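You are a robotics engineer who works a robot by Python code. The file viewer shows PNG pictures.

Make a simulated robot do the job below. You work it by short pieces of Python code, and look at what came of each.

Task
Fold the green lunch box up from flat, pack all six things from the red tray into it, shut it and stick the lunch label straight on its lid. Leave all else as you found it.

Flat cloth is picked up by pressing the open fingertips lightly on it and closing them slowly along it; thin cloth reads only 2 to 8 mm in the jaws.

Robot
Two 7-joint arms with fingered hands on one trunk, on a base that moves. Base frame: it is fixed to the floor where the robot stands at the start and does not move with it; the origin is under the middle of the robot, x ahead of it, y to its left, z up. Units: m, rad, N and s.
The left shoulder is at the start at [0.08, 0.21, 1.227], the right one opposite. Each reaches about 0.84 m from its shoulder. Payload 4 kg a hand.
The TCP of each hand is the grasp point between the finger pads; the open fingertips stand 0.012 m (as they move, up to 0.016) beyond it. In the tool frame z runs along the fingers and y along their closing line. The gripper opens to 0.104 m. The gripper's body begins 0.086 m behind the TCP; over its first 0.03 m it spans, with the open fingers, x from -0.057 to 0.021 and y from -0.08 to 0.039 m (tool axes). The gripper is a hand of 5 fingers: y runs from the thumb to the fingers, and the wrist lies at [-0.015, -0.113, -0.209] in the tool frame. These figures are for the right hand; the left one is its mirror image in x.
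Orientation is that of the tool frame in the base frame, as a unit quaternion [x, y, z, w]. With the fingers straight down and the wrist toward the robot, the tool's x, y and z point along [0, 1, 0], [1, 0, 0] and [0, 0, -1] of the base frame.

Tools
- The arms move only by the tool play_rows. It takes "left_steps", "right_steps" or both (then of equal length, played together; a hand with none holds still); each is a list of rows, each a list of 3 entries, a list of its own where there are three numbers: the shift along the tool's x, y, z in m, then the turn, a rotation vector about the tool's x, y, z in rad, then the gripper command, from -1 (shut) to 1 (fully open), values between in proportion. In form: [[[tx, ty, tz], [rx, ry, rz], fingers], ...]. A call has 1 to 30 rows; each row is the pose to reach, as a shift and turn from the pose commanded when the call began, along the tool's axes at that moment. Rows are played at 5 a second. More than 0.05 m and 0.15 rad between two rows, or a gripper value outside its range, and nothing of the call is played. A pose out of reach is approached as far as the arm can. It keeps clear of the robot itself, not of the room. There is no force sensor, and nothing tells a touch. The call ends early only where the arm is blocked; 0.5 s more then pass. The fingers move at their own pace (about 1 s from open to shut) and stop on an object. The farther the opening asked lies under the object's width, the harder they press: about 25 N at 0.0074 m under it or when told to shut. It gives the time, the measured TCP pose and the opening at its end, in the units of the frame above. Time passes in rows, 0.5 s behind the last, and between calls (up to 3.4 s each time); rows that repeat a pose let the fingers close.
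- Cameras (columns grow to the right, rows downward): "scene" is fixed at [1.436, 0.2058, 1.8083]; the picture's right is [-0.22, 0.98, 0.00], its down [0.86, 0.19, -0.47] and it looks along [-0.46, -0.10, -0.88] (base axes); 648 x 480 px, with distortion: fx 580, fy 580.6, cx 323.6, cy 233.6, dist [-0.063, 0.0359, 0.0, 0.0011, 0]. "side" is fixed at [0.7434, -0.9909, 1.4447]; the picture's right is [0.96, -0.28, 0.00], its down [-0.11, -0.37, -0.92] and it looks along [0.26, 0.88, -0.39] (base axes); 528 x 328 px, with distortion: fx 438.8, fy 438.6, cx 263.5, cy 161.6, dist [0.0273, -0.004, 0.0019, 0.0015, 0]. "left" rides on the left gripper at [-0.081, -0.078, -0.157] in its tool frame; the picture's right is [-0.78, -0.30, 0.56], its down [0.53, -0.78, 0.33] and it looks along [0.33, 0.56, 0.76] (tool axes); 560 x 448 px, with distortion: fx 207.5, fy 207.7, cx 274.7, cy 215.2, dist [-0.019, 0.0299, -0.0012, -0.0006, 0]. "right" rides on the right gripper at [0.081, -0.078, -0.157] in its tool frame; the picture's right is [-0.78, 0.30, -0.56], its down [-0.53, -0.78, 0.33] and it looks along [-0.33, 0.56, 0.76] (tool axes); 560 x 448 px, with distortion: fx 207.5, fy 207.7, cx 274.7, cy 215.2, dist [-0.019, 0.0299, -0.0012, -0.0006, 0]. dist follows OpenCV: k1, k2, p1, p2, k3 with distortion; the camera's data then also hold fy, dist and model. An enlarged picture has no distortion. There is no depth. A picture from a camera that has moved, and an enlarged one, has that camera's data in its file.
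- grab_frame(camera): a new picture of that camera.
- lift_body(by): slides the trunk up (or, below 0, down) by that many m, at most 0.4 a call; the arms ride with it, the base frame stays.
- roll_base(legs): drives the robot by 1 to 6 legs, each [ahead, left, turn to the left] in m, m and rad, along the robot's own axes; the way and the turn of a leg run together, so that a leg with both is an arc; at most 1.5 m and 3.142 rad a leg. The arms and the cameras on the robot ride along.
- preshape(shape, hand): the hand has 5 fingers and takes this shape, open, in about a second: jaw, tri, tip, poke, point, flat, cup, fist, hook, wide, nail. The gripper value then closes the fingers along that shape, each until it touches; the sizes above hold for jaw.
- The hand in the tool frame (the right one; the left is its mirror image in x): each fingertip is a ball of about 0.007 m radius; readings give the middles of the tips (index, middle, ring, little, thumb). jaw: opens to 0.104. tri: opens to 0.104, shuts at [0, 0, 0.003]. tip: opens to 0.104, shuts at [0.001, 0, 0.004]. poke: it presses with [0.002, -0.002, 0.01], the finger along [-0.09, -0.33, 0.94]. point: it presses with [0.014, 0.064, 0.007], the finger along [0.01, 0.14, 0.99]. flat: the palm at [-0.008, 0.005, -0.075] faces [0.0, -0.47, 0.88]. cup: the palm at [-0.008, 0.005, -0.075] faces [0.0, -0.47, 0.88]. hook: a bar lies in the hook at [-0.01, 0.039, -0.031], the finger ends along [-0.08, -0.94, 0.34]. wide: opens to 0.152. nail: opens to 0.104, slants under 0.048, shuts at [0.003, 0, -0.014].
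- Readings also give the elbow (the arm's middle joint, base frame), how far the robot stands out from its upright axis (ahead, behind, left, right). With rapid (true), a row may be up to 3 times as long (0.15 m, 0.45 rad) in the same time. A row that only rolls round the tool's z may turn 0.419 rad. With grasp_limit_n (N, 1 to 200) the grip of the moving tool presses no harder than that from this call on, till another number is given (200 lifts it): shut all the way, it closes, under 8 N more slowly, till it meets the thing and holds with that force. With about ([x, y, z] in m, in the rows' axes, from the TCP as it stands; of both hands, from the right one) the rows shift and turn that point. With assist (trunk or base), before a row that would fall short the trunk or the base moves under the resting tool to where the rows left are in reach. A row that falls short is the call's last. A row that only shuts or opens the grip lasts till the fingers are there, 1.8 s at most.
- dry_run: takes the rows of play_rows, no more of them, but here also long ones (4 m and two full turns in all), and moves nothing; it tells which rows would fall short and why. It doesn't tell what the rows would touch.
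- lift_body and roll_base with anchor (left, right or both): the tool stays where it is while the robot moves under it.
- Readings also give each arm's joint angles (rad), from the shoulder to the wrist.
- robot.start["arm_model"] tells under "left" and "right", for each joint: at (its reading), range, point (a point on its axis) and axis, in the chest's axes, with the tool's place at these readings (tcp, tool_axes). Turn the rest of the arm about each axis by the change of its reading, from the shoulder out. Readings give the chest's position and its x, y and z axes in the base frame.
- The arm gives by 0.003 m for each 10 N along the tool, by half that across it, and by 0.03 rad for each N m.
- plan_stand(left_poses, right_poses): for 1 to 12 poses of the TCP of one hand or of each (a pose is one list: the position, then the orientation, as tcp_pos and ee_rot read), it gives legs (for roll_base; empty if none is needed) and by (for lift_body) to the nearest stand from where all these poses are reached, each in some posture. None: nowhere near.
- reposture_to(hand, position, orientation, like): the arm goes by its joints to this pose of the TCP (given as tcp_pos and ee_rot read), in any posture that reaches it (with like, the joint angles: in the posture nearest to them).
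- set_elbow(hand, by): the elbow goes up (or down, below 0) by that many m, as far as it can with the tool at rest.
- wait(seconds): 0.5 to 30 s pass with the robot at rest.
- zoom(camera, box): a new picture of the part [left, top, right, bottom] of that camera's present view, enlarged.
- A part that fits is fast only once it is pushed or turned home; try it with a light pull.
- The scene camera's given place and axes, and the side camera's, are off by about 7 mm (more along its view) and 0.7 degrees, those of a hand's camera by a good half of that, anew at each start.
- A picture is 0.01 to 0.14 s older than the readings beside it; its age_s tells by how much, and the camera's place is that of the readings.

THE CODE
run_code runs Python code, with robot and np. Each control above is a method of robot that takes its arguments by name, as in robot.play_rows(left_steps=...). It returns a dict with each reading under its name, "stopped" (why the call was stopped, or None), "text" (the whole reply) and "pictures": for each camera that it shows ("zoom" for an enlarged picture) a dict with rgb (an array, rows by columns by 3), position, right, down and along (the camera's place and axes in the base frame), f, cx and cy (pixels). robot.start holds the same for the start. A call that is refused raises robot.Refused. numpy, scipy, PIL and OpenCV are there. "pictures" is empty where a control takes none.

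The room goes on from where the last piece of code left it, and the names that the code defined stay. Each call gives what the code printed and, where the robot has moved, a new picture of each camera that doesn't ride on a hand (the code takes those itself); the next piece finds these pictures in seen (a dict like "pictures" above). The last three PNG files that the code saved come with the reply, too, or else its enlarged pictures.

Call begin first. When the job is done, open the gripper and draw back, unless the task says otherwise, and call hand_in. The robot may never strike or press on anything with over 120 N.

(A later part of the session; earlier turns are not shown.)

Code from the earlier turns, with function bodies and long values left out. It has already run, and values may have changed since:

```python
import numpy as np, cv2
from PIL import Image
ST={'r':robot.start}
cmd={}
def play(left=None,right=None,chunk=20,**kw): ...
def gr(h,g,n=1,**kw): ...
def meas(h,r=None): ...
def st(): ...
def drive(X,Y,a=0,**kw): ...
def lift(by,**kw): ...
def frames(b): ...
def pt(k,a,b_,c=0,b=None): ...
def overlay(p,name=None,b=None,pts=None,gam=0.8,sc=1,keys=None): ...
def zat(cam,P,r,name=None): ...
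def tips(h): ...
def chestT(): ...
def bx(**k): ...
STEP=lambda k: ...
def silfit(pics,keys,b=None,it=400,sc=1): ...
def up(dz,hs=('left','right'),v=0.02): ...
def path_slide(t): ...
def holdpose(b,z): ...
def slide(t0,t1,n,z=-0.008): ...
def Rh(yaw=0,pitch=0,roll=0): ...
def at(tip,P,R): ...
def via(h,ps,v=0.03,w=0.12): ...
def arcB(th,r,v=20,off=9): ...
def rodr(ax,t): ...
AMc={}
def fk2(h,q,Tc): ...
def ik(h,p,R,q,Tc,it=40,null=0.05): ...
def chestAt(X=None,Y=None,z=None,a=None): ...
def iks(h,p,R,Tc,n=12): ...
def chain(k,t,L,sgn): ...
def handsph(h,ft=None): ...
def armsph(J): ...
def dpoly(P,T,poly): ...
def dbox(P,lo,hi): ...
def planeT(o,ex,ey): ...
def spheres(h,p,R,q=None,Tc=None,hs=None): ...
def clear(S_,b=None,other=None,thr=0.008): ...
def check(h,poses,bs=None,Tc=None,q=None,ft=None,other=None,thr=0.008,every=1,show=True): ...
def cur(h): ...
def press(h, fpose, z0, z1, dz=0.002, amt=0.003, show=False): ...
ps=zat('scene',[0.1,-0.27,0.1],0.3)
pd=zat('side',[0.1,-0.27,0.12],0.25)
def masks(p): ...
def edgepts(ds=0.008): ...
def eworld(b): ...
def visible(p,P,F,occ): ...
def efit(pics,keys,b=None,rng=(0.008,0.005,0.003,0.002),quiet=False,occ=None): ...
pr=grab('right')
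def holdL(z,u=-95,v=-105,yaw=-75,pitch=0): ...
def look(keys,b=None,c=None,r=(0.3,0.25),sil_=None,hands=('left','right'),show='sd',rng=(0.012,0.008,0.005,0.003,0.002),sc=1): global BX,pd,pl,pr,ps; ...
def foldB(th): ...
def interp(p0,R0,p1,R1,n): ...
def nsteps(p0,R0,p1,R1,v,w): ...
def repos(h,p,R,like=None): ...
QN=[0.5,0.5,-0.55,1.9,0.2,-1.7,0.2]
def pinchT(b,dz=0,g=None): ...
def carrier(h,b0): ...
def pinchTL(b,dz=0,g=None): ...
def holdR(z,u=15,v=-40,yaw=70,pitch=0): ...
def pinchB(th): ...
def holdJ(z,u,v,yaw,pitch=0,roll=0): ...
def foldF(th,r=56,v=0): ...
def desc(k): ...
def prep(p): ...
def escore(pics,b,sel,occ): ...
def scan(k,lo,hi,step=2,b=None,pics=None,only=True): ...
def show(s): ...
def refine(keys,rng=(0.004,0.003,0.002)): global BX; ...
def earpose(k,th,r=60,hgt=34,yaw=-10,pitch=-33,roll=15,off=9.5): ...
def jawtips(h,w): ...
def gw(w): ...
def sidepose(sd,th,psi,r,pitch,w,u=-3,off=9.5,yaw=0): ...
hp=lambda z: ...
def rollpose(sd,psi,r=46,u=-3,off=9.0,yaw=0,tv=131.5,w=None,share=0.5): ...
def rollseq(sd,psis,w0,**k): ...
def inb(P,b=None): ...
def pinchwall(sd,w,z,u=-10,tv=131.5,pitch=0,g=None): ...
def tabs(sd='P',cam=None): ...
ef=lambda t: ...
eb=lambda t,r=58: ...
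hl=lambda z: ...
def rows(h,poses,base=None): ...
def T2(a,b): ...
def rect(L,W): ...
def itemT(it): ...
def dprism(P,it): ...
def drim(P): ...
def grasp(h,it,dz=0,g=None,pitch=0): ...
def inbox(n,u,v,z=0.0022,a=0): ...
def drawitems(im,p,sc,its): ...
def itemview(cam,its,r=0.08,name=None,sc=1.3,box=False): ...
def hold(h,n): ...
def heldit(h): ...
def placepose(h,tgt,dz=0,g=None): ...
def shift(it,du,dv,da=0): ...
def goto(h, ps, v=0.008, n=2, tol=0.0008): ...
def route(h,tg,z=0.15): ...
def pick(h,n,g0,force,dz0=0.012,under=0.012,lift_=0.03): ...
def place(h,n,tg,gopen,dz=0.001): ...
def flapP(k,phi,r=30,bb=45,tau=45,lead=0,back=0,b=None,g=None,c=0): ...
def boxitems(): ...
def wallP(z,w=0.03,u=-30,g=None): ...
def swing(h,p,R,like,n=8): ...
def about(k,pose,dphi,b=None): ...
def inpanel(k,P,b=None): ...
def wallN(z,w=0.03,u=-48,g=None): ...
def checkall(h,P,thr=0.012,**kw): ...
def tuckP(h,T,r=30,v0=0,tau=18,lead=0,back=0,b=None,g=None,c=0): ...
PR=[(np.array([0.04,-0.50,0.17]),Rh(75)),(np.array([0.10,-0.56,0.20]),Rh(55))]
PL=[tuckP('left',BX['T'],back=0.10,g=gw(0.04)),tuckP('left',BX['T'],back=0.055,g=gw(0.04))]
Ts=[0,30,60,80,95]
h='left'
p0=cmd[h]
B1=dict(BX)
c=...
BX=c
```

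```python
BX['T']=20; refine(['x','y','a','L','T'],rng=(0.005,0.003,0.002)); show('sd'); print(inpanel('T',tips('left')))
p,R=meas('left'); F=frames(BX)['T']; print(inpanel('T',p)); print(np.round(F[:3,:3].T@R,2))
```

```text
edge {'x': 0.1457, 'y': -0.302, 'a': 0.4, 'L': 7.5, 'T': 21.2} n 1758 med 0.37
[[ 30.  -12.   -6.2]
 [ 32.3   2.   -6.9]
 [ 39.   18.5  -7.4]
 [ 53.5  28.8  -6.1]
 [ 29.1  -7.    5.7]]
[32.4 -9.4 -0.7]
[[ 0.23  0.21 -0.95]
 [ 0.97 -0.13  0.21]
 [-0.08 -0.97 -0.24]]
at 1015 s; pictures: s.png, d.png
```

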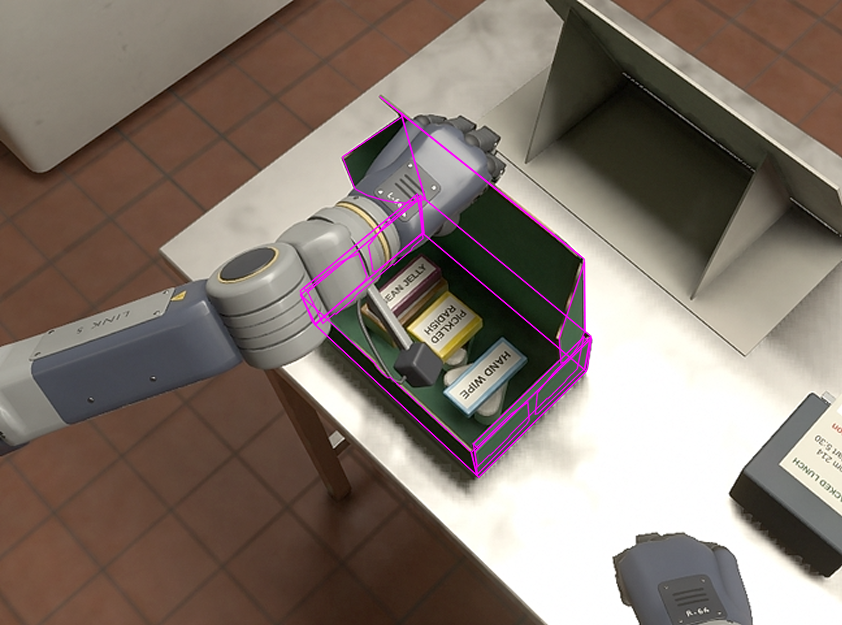

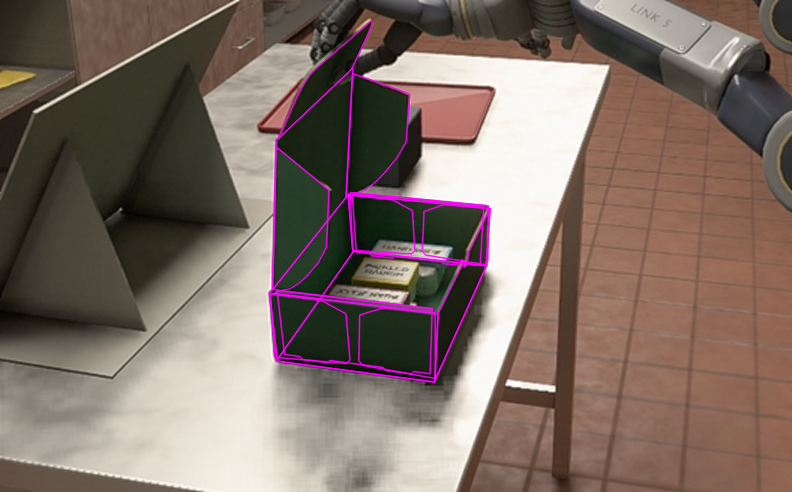

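```python
B1=dict(BX)
def tk(L,T,lead=5,dz=-0.003):
    p,R,_=tuckP('left',T,r=29.5,v0=-8.6,tau=15,lead=lead,b={**B1,'L':L}); return (p+[0,0,dz],R)
P=[tk(6,29,8,-0.005),tk(4,37,6,-0.004),tk(2,46),tk(1,55)]
print([np.round(p[0],4) for p in [cmd[h]]+P])
check(h,P+[tk(0,80),tk(0,93)],bs=[bx(L=l,T=t) for l,t in ((6,29),(4,37),(2,46),(1,55),(0,80),(0,93))],thr=0.015,other=cur('right'))
play(left=via(h,P,v=0.01,w=0.06)); st()
BX.update(L=2,T=50); look(['x','y','a','L','T'],show='sd')
```

```text
[array([ 0.2016, -0.311 ,  0.2509]), array([ 0.2008, -0.3109,  0.2494]), array([ 0.2035, -0.3109,  0.2487]), array([ 0.206 , -0.3109,  0.2471]), array([ 0.2058, -0.3109,  0.2436])]
0 [ 0.201 -0.311  0.249]  q [ 0.1  0.3 -0.7  1.5 -1.  -0.9  1. ] elb [-0.26 -0.18  0.26] {'index-T': -6, 'middle-T': -8, 'ring-T': -9, 'little-T': -7, 'thumb-T': 1}
1 [ 0.203 -0.311  0.249]  q [ 0.1  0.3 -0.7  1.4 -1.1 -0.9  1.1] elb [-0.26 -0.18  0.26] {'index-T': -6, 'middle-T': -7, 'ring-T': -8, 'little-T': -9, 'thumb-T': 1}
2 [ 0.206 -0.311  0.247]  q [ 0.1  0.3 -0.7  1.4 -1.3 -0.8  1.3] elb [-0.27 -0.18  0.26] {'index-T': -6, 'middle-T': -7, 'ring-T': -8, 'little-T': -9, 'thumb-T': 0}
3 [ 0.206 -0.311  0.244]  q [ 0.1  0.3 -0.7  1.3 -1.6 -0.8  1.6] elb [-0.27 -0.18  0.26] {'index-T': -6, 'middle-T': -7, 'ring-T': -8, 'little-T': -9, 'thumb-T': 1}
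4 [ 0.203 -0.311  0.231]  q [ 0.   0.4 -0.9  0.8 -2.  -1.3  2.3] elb [-0.23 -0.18  0.27] {'index-T': -7, 'middle-T': -8, 'ring-T': -9, 'little-T': -9, 'thumb-T': 1}
5 [ 0.202 -0.311  0.224]  q [-0.4  0.7 -1.   0.1 -1.7 -1.7  2.7] elb [-0.17 -0.24  0.31] {'wrist-F': 9, 'fore-F': 11, 'wristj-F': 2, 'index-T': -7, 'middle-T': -8, 'ring-T': -9, 'little-T': -8, 'thumb-T': 1}
t 1017.3 base [-0.42   -0.4083 -0.1456] chest z 0.552
left [ 0.2041 -0.3112  0.2473] err [-1.6 -0.3  3.7] rot 0.019 open 0.0003 q [ 0.12  0.26 -0.75  1.32 -1.61 -0.82  1.61] elb [-0.28 -0.18  0.25]
right [ 0.0304 -0.6453  0.2005] err [ 1.2  0.6 -0.9] rot 0.002 open 0.0302 q [ 0.35  0.34  0.04  1.69  0.63 -1.81 -1.13] elb [-0.27 -0.65  0.26]
edge {'x': 0.1507, 'y': -0.3044, 'a': 2.8, 'L': 3.9, 'T': 47.6} n 1117 med 0.54
at 1017 s; pictures: scene, side, s.png, d.png
```

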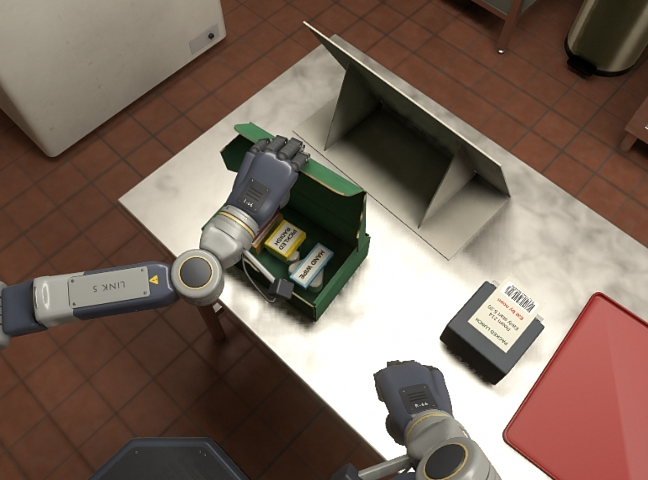

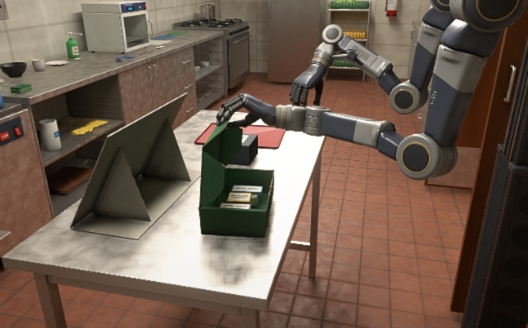

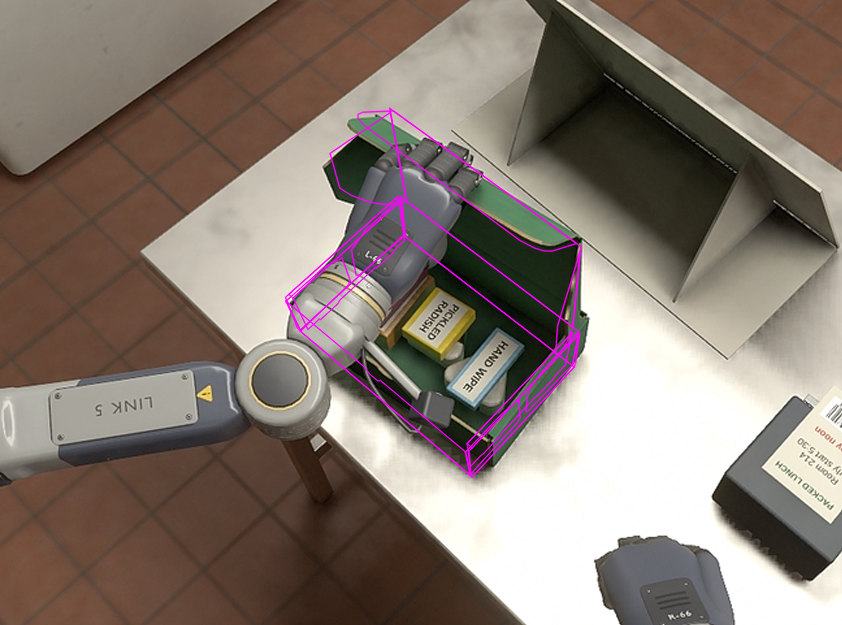

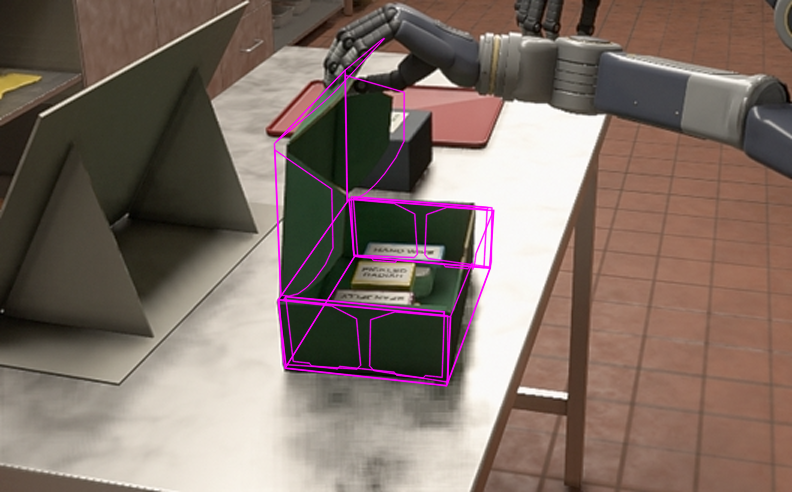

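```python
for x,y,a,L,T in ((0.160,-0.307,8,7,40),(0.157,-0.307,7,6,35)):
    c=efit([ps,pd,pr],['x','y','a','L','T'],bx(x=x,y=y,a=a,L=L,T=T),rng=(0.012,0.008,0.005,0.003,0.002))
BX=c; refine(['x','y','a','L','T','DP','DN']); show('sdr'); print(inpanel('T',tips('left')))
```

```text
edge {'x': 0.16, 'y': -0.3066, 'a': 8.2, 'L': 8.0, 'T': 44.2} n 1365 med 0.32
edge {'x': 0.1599, 'y': -0.3065, 'a': 8.2, 'L': 8.0, 'T': 33.8} n 1341 med 0.32
edge {'x': 0.16, 'y': -0.3065, 'a': 8.2, 'L': 7.9, 'T': 37.8, 'DP': 69.1, 'DN': 67.9} n 1474 med 0.33
[[ 29.7 -13.5  -1.8]
 [ 31.    0.7  -1.9]
 [ 36.5  17.6  -1.7]
 [ 51.9  28.9   0.1]
 [ 28.4  -8.4  10. ]]
at 1017 s; pictures: s.png, d.png, r.png
```

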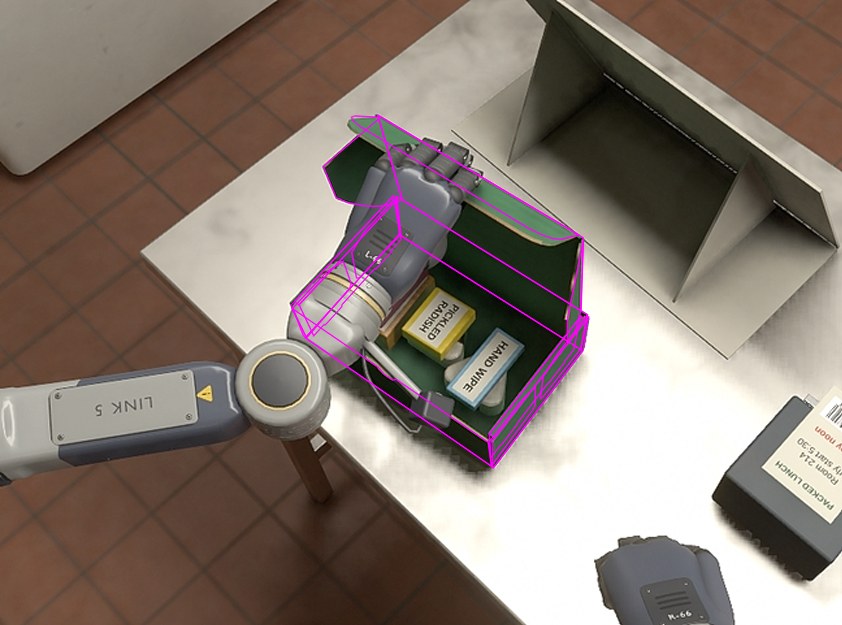

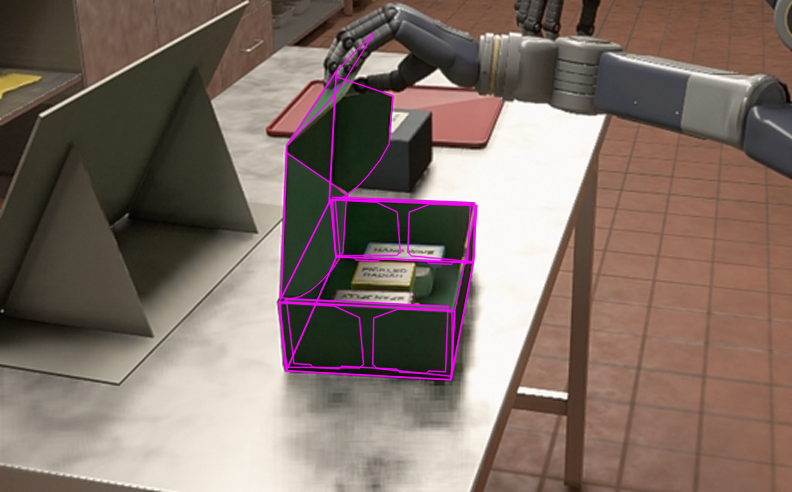

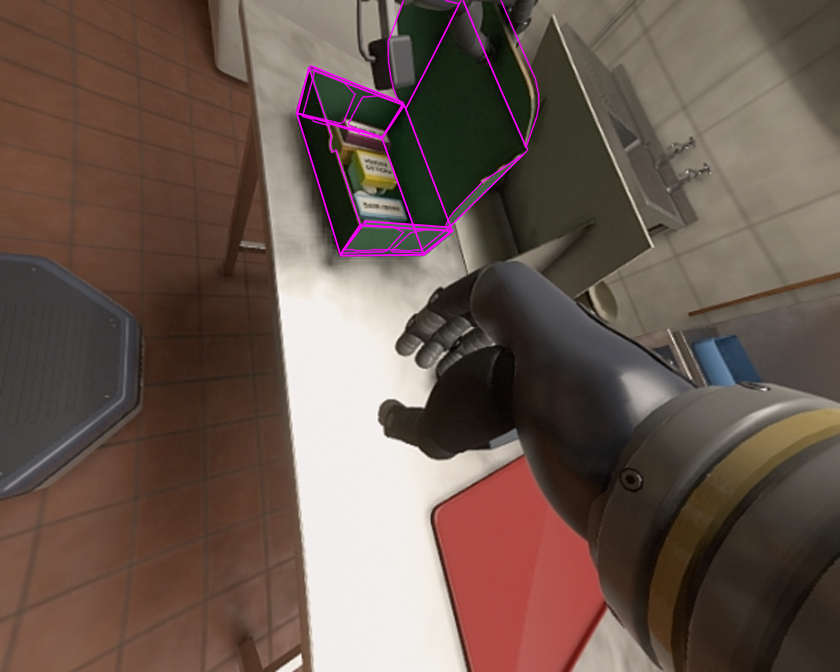

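```python
BX['T']=46; refine(['T'],rng=(0.003,0.002)); print(inpanel('T',tips('left'))); boxitems()
B1=dict(BX); p0,R0=meas(h)
def midtip(w): return np.array([0.0111,0.007+w/2,0.004])
R1=tuckP('left',60,tau=12,b=B1)[1]
from scipy.spatial.transform import Rotation as Rot, Slerp
def slerp(Ra,Rb,t): return Slerp([0,1],Rot.from_matrix([Ra,Rb]))(t).as_matrix()
def push(T,w,R,r=32,c=-8):
    p,R=at(midtip(w),pt('T',r,1,c,b={**B1,'T':T}),R); return (p,R,gw(w))
T0=B1['T']
P1=[push(T0,w,R0,r=31) for w in (0.004,0.012,0.02,0.028,0.036,0.044,0.044)]
Ts=[52,58,64,70,76,82,88,94]
P2=[push(T,0.044,slerp(R0,R1,(i+1)/len(Ts))) for i,T in enumerate(Ts)]
print(np.round(p0,4),np.round(P1[0][0],4))
check(h,[P1[-1],P2[3],P2[-1]],bs=[bx(T=t) for t in (T0,70,94)],ft=jawtips(h,0.044),thr=0.015,other=cur('right'))
```

```text
edge {'T': 45.1} n 1490 med 0.32
[[ 29.3 -13.5  -5.6]
 [ 30.5   0.7  -5.9]
 [ 36.   17.6  -6.3]
 [ 51.4  28.9  -6.5]
 [ 29.5  -8.4   6.3]]
[ 0.2041 -0.3112  0.2473] [ 0.2025 -0.3102  0.2455]
0 [ 0.192 -0.31   0.228]  q [ 0.1  0.2 -0.8  1.3 -1.7 -0.8  1.7] elb [-0.29 -0.18  0.26] {'index-T': -3, 'middle-T': -1, 'ring-T': 0, 'little-T': 0}
1 [ 0.184 -0.312  0.218]  q [ 0.1  0.2 -0.8  1.2 -1.7 -1.   1.8] elb [-0.28 -0.18  0.26] {'index-T': -3, 'middle-T': -1, 'ring-T': 2, 'little-T': 7}
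2 [ 0.182 -0.314  0.204]  q [ 0.   0.3 -0.8  1.  -1.8 -1.2  2. ] elb [-0.26 -0.18  0.26] {'index-T': -3, 'middle-T': -1, 'ring-T': 3, 'little-T': 13}
at 1017 s; pictures: none, as the robot has not moved
```

```python
play(left=P1); play(left=via(h,P2[:4],v=0.006,w=0.05)); st(); print(np.round(ST['r']['left_fingertips'],4))
BX['T']=66; look(['x','y','a','L','T'],show='sdr'); print(inpanel('T',tips('left')))
```

```text
t 1020.4 base [-0.4201 -0.4084 -0.1456] chest z 0.552
left [ 0.1838 -0.3126  0.2221] err [-0.3 -0.1  4.5] rot 0.007 open 0.0442 q [ 0.1   0.23 -0.79  1.21 -1.76 -0.97  1.82] elb [-0.29 -0.18  0.25]
right [ 0.0311 -0.6448  0.2019] err [1.9 1.1 0.5] rot 0.002 open 0.0302 q [ 0.35  0.34  0.04  1.69  0.63 -1.81 -1.13] elb [-0.26 -0.64  0.26]
[[-0.0048  0.0294  0.004 ]
 [ 0.011   0.0289  0.0041]
 [ 0.028   0.0298 -0.0001]
 [ 0.0427  0.0319 -0.0118]
 [ 0.0004 -0.0303  0.0032]]
edge {'x': 0.1597, 'y': -0.3061, 'a': 8.2, 'L': 15.4, 'T': 39.2} n 1446 med 0.34
[[ 19.  -15.1 -13.1]
 [ 21.7   0.5 -12.8]
 [ 28.9  16.4 -13.1]
 [ 43.2  28.8 -13.2]
 [ 10.1  -7.6  45.7]]
at 1020 s; pictures: scene, side, s.png, d.png, r.png
```

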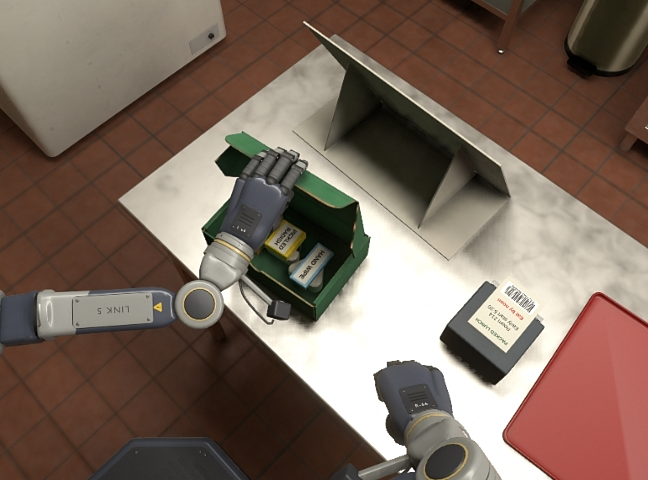

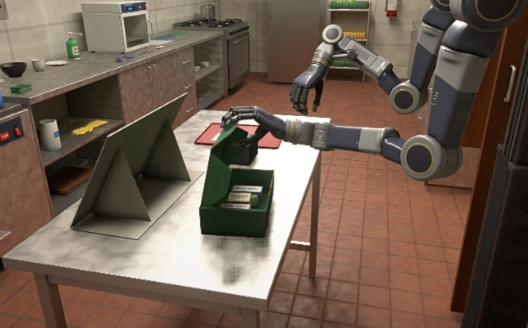

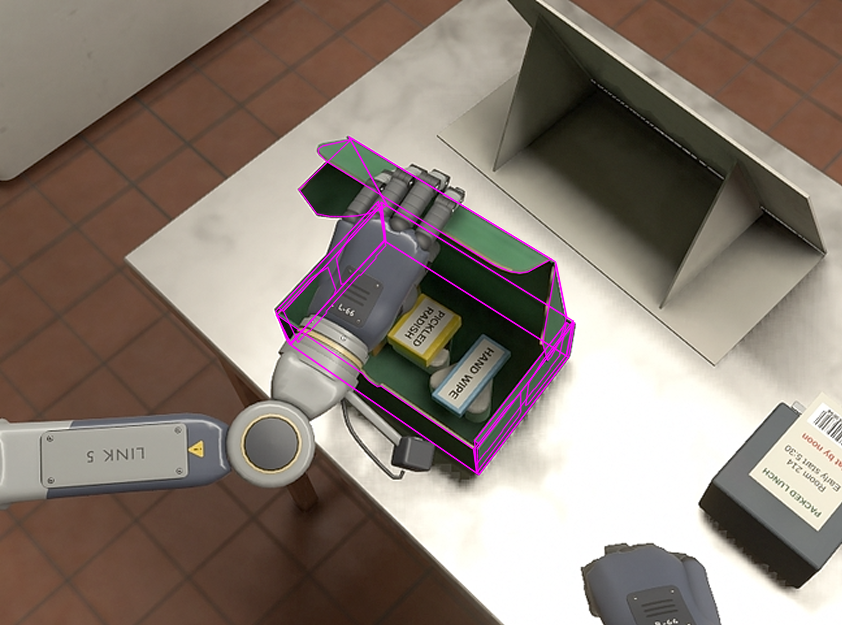

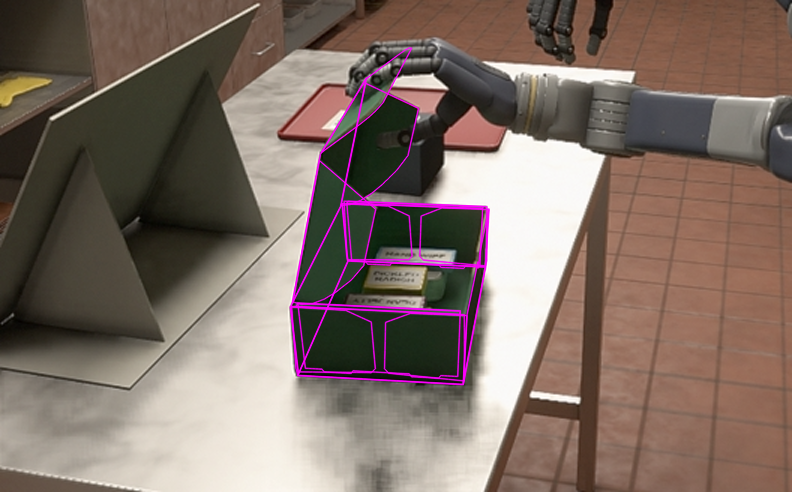

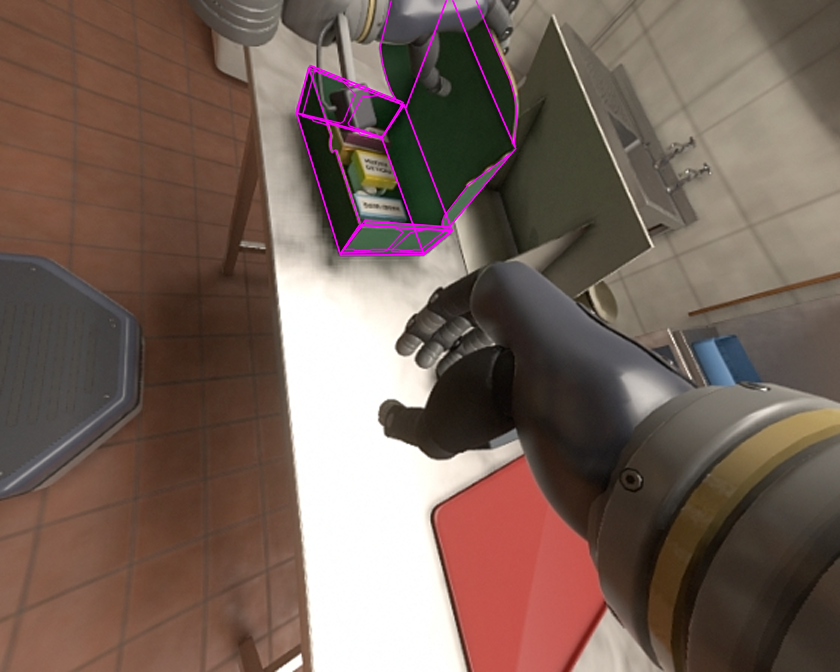

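```python
refine(['x','y','a','L','T','DP','DN','B'],rng=(0.006,0.004,0.003,0.002))
p=zat('right',pt('base',70,-115,80),0.05); overlay(p,'a.png',sc=1.3,gam=0.6); Image.fromarray((255*(p['rgb']/255.)**0.55).astype(np.uint8)).save('b.png')
p=zat('side',pt('base',60,115,85),0.06); Image.fromarray((255*(p['rgb']/255.)**0.55).astype(np.uint8)).save('c.png')
```

```text
edge {'x': 0.1598, 'y': -0.3061, 'a': 8.1, 'L': 14.3, 'T': 39.2, 'DP': 69.3, 'DN': 67.5, 'B': 88.4} n 1471 med 0.31
at 1020 s; pictures: a.png, b.png, c.png
```

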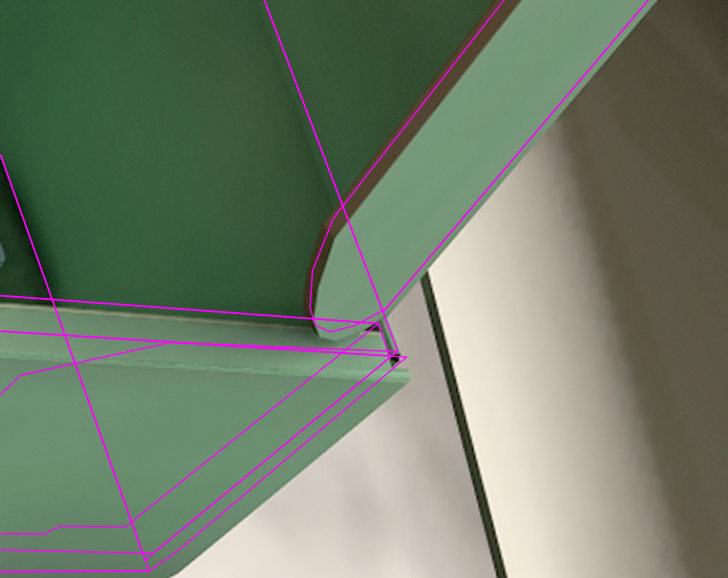

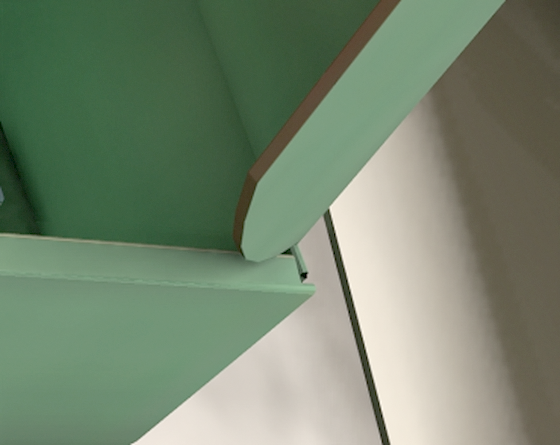

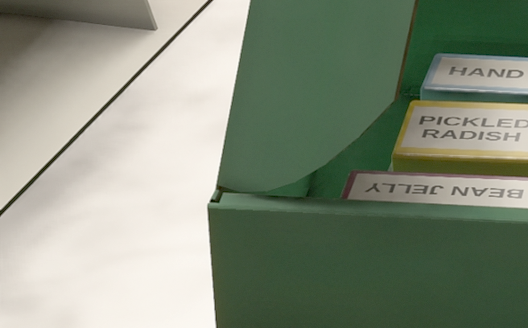

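```python
B1=dict(BX)
P=[tuckP(h,T,r=33,v0=-8,tau=12,b={**B1,'L':L},g=gw(0.05),c=c) for L,T,c in ((9,40,12),(3,28,8),(0,14,0))]
P+=[tuckP(h,12,r=33,v0=-8,tau=12,b={**B1,'L':0},g=gw(0.05),back=0.075)]
check(h,P,bs=False)
play(left=via(h,P,v=0.012,w=0.09)); st()
BX.update(L=1,T=10); look(['x','y','a','L','T','DP','DN'],show='sd',rng=(0.016,0.012,0.008,0.005,0.003,0.002)); boxitems()
```

```text
0 [ 0.187 -0.311  0.242]  q [ 0.   0.3 -0.7  1.4 -1.2 -1.   1.3] elb [-0.27 -0.19  0.26] {}
1 [ 0.213 -0.307  0.255]  q [-0.   0.5 -0.6  1.4 -0.7 -1.1  0.8] elb [-0.21 -0.2   0.28] {}
2 [ 0.238 -0.304  0.263]  q [-0.1  0.8 -0.5  1.2 -0.3 -1.3  0.6] elb [-0.15 -0.21  0.32] {}
3 [ 0.228 -0.321  0.335]  q [-0.1  0.9 -0.4  1.3 -0.3 -1.5  0.5] elb [-0.12 -0.22  0.35] {}
t 1024.4 base [-0.42   -0.4083 -0.1456] chest z 0.552
left [ 0.2295 -0.3201  0.3364] err [1.5 0.8 1.3] rot 0.004 open 0.0498 q [-0.12  0.9  -0.45  1.29 -0.27 -1.55  0.52] elb [-0.11 -0.22  0.35]
right [ 0.0317 -0.6449  0.2017] err [2.4 1.  0.3] rot 0.002 open 0.0302 q [ 0.35  0.33  0.04  1.69  0.64 -1.81 -1.13] elb [-0.26 -0.65  0.26]
edge {'x': 0.1597, 'y': -0.3063, 'a': 8.3, 'L': 2.7, 'T': 2.6, 'DP': 68.7, 'DN': 68.2} n 2077 med 0.37
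at 1024 s; pictures: scene, side, s.png, d.png
```

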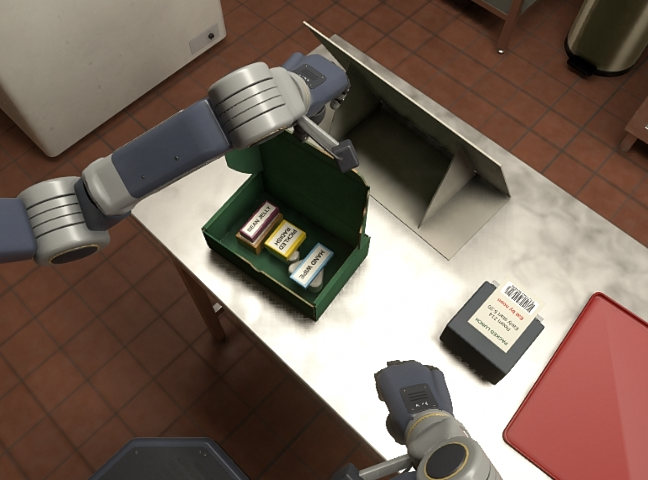

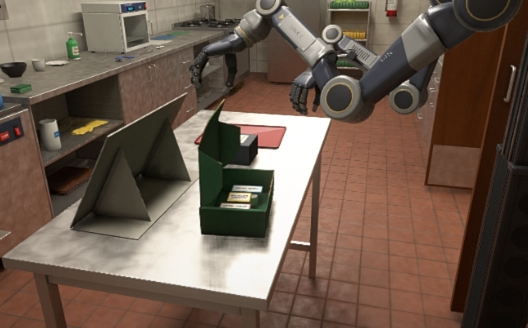

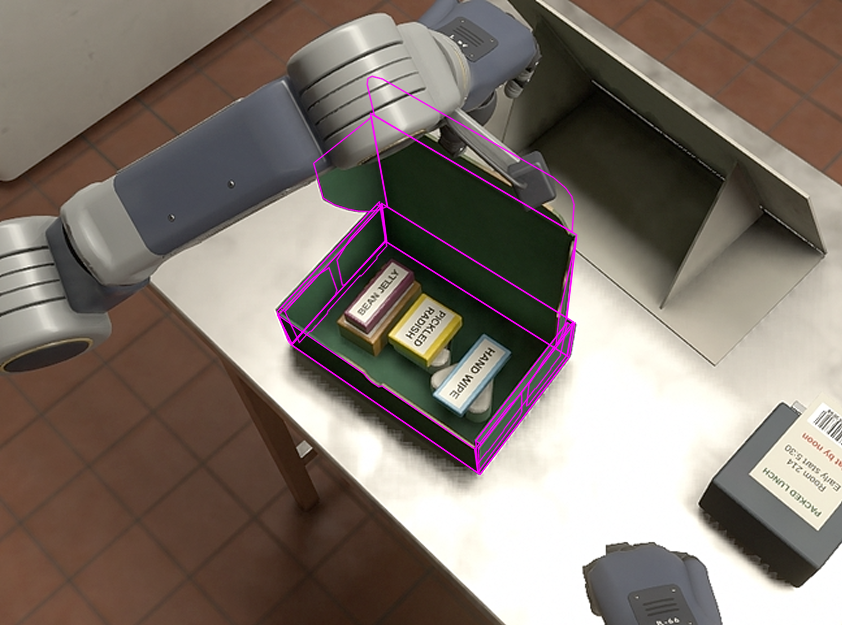

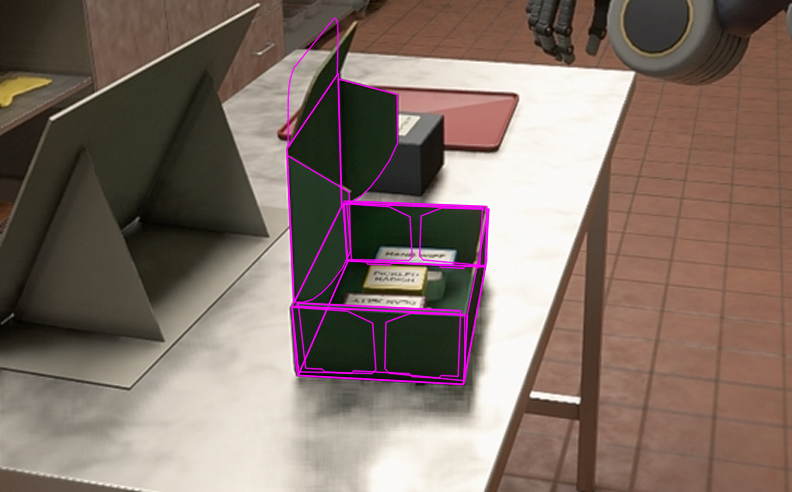

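```python
BX['T']=22; refine(['x','y','a','L','T'],rng=(0.006,0.004,0.003,0.002)); show('d'); B1=dict(BX)
Tc=chestT()
qR=check('right',[wallN(0.14),wallN(0.062)],ft=jawtips('right',0.03))
oR=spheres('right',*wallN(0.062)[:2],qR,Tc,handsph('right',jawtips('right',0.008)))
LT=[(2,22),(-2,40),(-8,60),(-14,80),(-20,98)]
for v0,tau in ((50,10),(60,0)):
    print(v0,tau)
    check('left',[tuckP('left',T,r=38,v0=v0,tau=tau,b={**B1,'L':L}) for L,T in LT],bs=[bx(L=L,T=T) for L,T in LT],ft=jawtips('left',0.004),other=oR,thr=0.02)
```

```text
edge {'x': 0.1596, 'y': -0.3064, 'a': 8.3, 'L': 2.7, 'T': 22.6} n 2092 med 0.35
0 [ 0.129 -0.431  0.143]  q [-0.1  0.8 -0.1  0.7  0.7 -1.5 -1.5] elb [-0.13 -0.6   0.33] {}
1 [ 0.129 -0.431  0.065]  q [-0.1  0.9 -0.1  0.4  0.8 -1.3 -1.7] elb [-0.13 -0.59  0.34] {}
50 10
0 [ 0.216 -0.248  0.266]  q [ 0.1  0.5 -0.5  1.5 -0.4 -1.2  0.6] elb [-0.2  -0.17  0.28] {'index-T': -1, 'middle-T': 0, 'ring-T': 0, 'little-T': 2, 'thumb-T': 0}
1 [ 0.218 -0.248  0.26 ]  q [ 0.1  0.4 -0.6  1.5 -0.8 -0.9  0.8] elb [-0.25 -0.18  0.27] {'index-T': -1, 'middle-T': 0, 'ring-T': 0, 'little-T': 2, 'thumb-T': 0}
2 [ 0.227 -0.247  0.252]  q [ 0.1  0.3 -0.6  1.4 -1.3 -0.7  1.3] elb [-0.27 -0.18  0.26] {'index-T': -1, 'middle-T': 0, 'ring-T': 0, 'little-T': 2, 'thumb-T': 0}
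3 [ 0.237 -0.245  0.24 ]  q [ 0.2  0.3 -0.7  1.1 -1.9 -0.8  2. ] elb [-0.26 -0.17  0.26] {'index-T': -1, 'middle-T': 0, 'ring-T': 0, 'little-T': 2, 'thumb-T': 0}
4 [ 0.249 -0.243  0.226]  q [ 0.1  0.4 -0.8  0.8 -2.  -1.1  2.3] elb [-0.22 -0.17  0.28] {'index-T': -1, 'middle-T': 0, 'ring-T': 0, 'little-T': 2, 'thumb-T': 0, 'cam-other': 1}
60 0
0 [ 0.214 -0.238  0.266]  q [ 0.2  0.5 -0.4  1.6 -0.2 -1.   0.5] elb [-0.22 -0.17  0.28] {'index-T': -1, 'middle-T': 0, 'ring-T': 0, 'little-T': 2, 'thumb-T': 0}
1 [ 0.217 -0.237  0.26 ]  q [ 0.2  0.3 -0.4  1.6 -0.5 -0.7  0.6] elb [-0.27 -0.18  0.26] {'index-T': -1, 'middle-T': 0, 'ring-T': 0, 'little-T': 2, 'thumb-T': 0}
2 [ 0.225 -0.236  0.252]  q [ 0.1  0.2 -0.3  1.5 -1.2 -0.4  1.3] elb [-0.3  -0.19  0.25] {'index-T': -1, 'middle-T': 0, 'ring-T': 0, 'little-T': 2, 'thumb-T': 0}
3 [ 0.235 -0.235  0.24 ]  q [ 0.2  0.2 -0.5  1.2 -2.2 -0.5  2.3] elb [-0.29 -0.18  0.26] {'index-T': -1, 'middle-T': 0, 'ring-T': 0, 'little-T': 2, 'thumb-T': 0}
4 [ 0.248 -0.233  0.227]  q [ 0.3  0.4 -0.7  0.9 -2.4 -0.9  2.6] elb [-0.25 -0.16  0.27] {'index-T': -1, 'middle-T': 0, 'ring-T': 0, 'little-T': 2, 'thumb-T': 0}
at 1024 s; pictures: d.png
```

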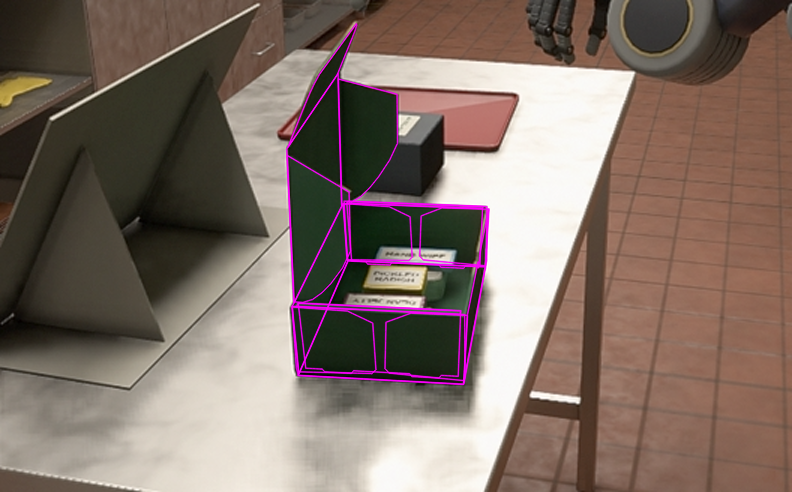

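```python
def scanpath(h,poses,Tc,q0,bs=None,ft=None,other=None,thr=0.01):
    q=np.array(q0,float); rg=AMc[h][3]; mg=9; em=0; worst={}; hs=handsph(h,ft); prev=None
    for i,ps in enumerate(poses):
        if prev is not None:
            for s_ in interp(prev[0],prev[1],ps[0],ps[1],nsteps(prev[0],prev[1],ps[0],ps[1],0.06,0.3))[:-1]: q,e=ik(h,s_[0],s_[1],q,Tc)
        q,e=ik(h,ps[0],ps[1],q,Tc); prev=ps; em=max(em,e); mg=min(mg,np.minimum(q-rg[:,0],rg[:,1]-q).min())
        for k_,v in clear(spheres(h,ps[0],ps[1],q,Tc,hs),bs[i] if isinstance(bs,list) else bs,other,thr).items(): worst[k_]=min(worst.get(k_,99),v)
    return q,round(em,3),round(mg,2),worst
phis=[68,90,110,127]
for X,Y,z,a in ((-0.36,-0.45,0.52,0),(-0.33,-0.48,0.52,0),(-0.30,-0.50,0.52,0),(-0.33,-0.52,0.5,0),(-0.36,-0.45,0.52,8)):
    Tc=chestAt(X=X,Y=Y,z=z,a=a)
    qR,e,m,w_=scanpath('right',[wallN(0.14),wallN(0.062)],Tc,[0.2,0.3,-0.3,1.4,0.7,-1.4,-1.4],ft=jawtips('right',0.03)); 
    oR=spheres('right',*wallN(0.062)[:2],qR,Tc,handsph('right',jawtips('right',0.008)))
    print(X,Y,z,a,'R',np.round(qR,1),e,m)
    for tau in (45,35):
        q,e,m,w_=scanpath('left',[flapP('DP',f,r=34,bb=40,tau=tau) for f in phis],Tc,[0.2,0.1,-0.5,1.7,-0.3,-1,1.5],[bx(DP=f) for f in phis],jawtips('left',0.004),oR)
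        print('   L',tau,np.round(q,1),e,m,{k:v for k,v in w_.items() if 'DP' not in k})
```

```text
-0.36 -0.45 0.52 0 R [-0.   0.6 -0.4  0.9  0.9 -1.4 -1.4] 0.0 0.44
   L 45 [-0.4  0.7  0.2  1.  -1.1 -1.9  2.7] 0.0 0.11 {'thumb-L': 9}
   L 35 [-0.4  0.8  0.3  1.  -1.1 -1.9  2.6] 0.0 0.1 {'thumb-L': 7, 'wrist-T': -2, 'palm-T': 8, 'thumb-T': 4}
-0.33 -0.48 0.52 0 R [-0.1  0.6 -0.5  1.   0.9 -1.4 -1.3] 0.0 0.46
   L 45 [-0.4  0.6  0.1  1.2 -1.  -1.9  2.7] 0.0 0.08 {'thumb-L': 9}
   L 35 [-0.4  0.6  0.3  1.2 -1.1 -1.9  2.5] 0.0 0.08 {'thumb-L': 7, 'wrist-T': -2, 'palm-T': 8, 'thumb-T': 4}
-0.3 -0.5 0.52 0 R [-0.1  0.5 -0.5  1.1  0.8 -1.3 -1.2] 0.0 0.48
   L 45 [-0.3  0.5 -0.   1.3 -1.  -2.   2.6] 0.0 0.05 {'thumb-L': 9}
   L 35 [-0.4  0.5  0.3  1.3 -1.  -2.   2.4] 0.0 0.06 {'thumb-L': 7, 'wrist-T': -2, 'palm-T': 8, 'thumb-T': 4}
-0.33 -0.52 0.5 0 R [-0.2  0.6 -0.5  1.   0.9 -1.3 -1.2] 0.0 0.5
   L 45 [-0.1  0.6 -0.2  1.3 -0.9 -2.   2.6] 0.0 0.05 {'thumb-L': 9}
   L 35 [-0.3  0.6  0.2  1.2 -1.  -1.9  2.4] 0.0 0.09 {'thumb-L': 7, 'wrist-T': -2, 'palm-T': 8, 'thumb-T': 4}
-0.36 -0.45 0.52 8 R [ 0.1  0.5 -0.4  1.1  0.8 -1.4 -1.4] 0.0 0.37
   L 45 [-0.5  0.8  0.1  0.8 -1.1 -1.9  2.8] 0.0 0.15 {'thumb-L': 9}
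   L 35 [-0.5  0.9  0.2  0.8 -1.  -1.9  2.7] 0.0 0.11 {'thumb-L': 7, 'wrist-T': -2, 'palm-T': 8, 'thumb-T': 4}
at 1024 s; pictures: none, as the robot has not moved
```

```python
PL=[(np.array([0.14,-0.2,0.34]),Rh(0,15),gw(0.04)),(np.array([0.04,-0.08,0.32]),Rh(30,20,10),gw(0.04))]
checkall('left',PL); play(left=via('left',PL,v=0.03))
lift(-0.03); drive(-0.35,-0.46)
look(['x','y','a','L','T','DP','DN'],show=''); boxitems(); k='DP'
PL=[flapP(k,BX[k],r=34,bb=40,back=0.11,g=gw(0.04)),flapP(k,BX[k],r=34,bb=40,back=0.055,g=gw(0.04))]; PR=[(np.array([0.11,-0.54,0.16]),Rh(85)),wallN(0.125),wallN(0.11)]
checkall('left',PL+[flapP(k,BX[k],r=34,bb=40)],ft=jawtips('left',0.04)); checkall('right',PR+[wallN(0.062)],ft=jawtips('right',0.03))
```

```text
left rows 16 ikerr 0.000 margin 0.41 q [ 0.3  0.2 -0.3  2.2 -0.5 -1.5  0.3] {}
base [-0.3464 -0.4564  0.0836] [0.521, 0.27, 0.385, 0.394]
edge {'x': 0.1595, 'y': -0.3055, 'a': 8.1, 'L': 3.3, 'T': 21.1, 'DP': 69.1, 'DN': 67.9} n 1890 med 0.33
left rows 16 ikerr 0.000 margin 0.33 q [ 0.3  0.  -0.3  1.8 -0.6 -1.   1.7] {}
right rows 18 ikerr 0.000 margin 0.21 q [ 0.   0.6 -0.6  1.   1.  -1.3 -1.3] {'palm-DN': 7, 'thumb-ON': 9, 'index-SN': 10, 'middle-SN': 10, 'ring-SN': 11, 'thumb-SN': 9, 'index-IN': 9, 'middle-IN': 10, 'ring-IN': 11, 'thumb-FN': 11}
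at 1030 s; pictures: scene, side, 1490_zoom.png, 1492_zoom.png
```

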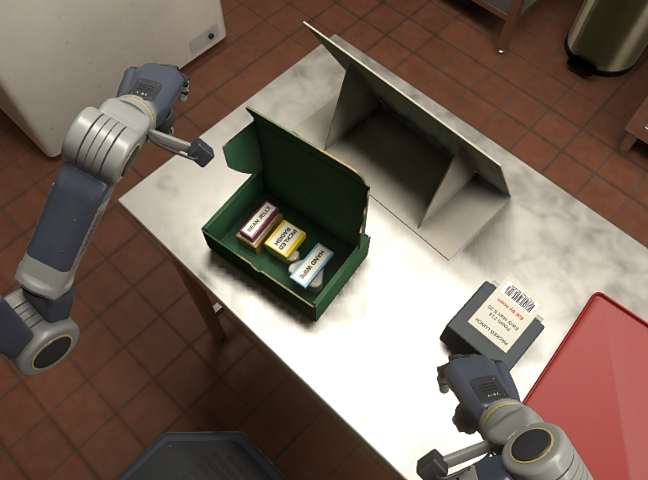

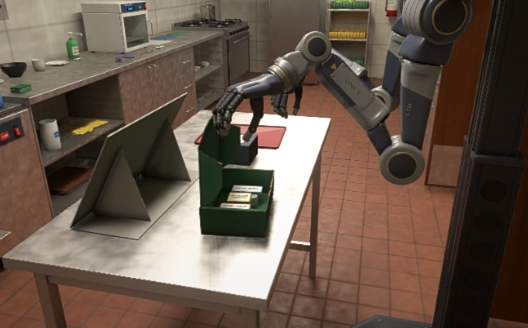

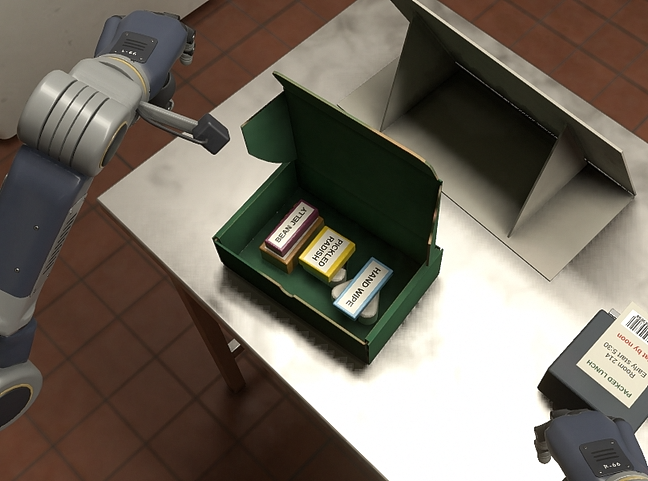

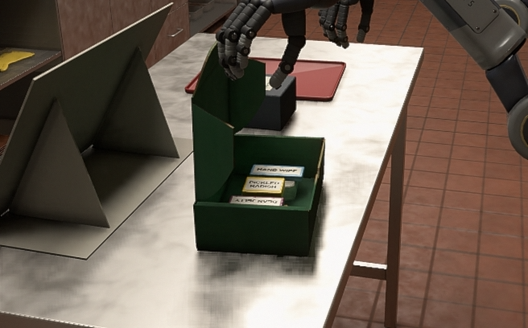

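```python
PR=[(np.array([0.11,-0.54,0.16]),Rh(85)),wallN(0.125,u=-54),wallN(0.11,u=-54)]
play(right=via('right',PR,v=0.025),left=via('left',PL,v=0.025))
print(goto('right',wallN(0.062,u=-54),v=0.012,n=1)); gr('right',gw(0.016)); print(gr('right',gw(-0.002),1,grasp_limit_n=14)[0])
print(goto('left',flapP(k,BX[k],r=34,bb=40,g=gw(0.04)),v=0.012))
gr('left',gw(0.014)); print(gr('left',-1,1,grasp_limit_n=20))
p0=cmd['left']; B1=dict(BX)
play(left=via('left',[about('DP',p0,d,B1) for d in range(6,37,6)],v=0.02,w=0.09)); st()
BX['DP']+=35; look(['x','y','a','L','DP'],show='slr')
```

```text
[ 0.0013 -0.0001  0.0009]
0.0118
[ 0.0001 -0.0006 -0.    ]
(0.0, [[-0.0097, 0.0048, 0.0032], [0.0101, 0.0049, 0.0025], [0.0279, 0.004, 0.0008], [0.0431, 0.0021, -0.0122], [-0.0021, -0.0076, 0.0029]])
t 1046.3 base [-0.3467 -0.4563  0.0836] chest z 0.522
left [ 0.1885 -0.1946  0.1927] err [-1.1  2.5  0.9] rot 0.007 open 0.0 q [-0.01  0.37 -0.41  1.48 -0.86 -1.75  2.46] elb [-0.18 -0.24  0.24]
right [ 0.1232 -0.4302  0.0659] err [-0.7  0.9 -0.4] rot 0.002 open 0.0092 q [-0.16  0.56 -0.25  1.02  0.76 -1.43 -1.39] elb [-0.12 -0.65  0.26]
edge {'x': 0.1594, 'y': -0.3039, 'a': 8.1, 'L': 1.1, 'DP': 102.2} n 1149 med 0.26
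at 1046 s; pictures: scene, side, s.png, l.png, r.png
```

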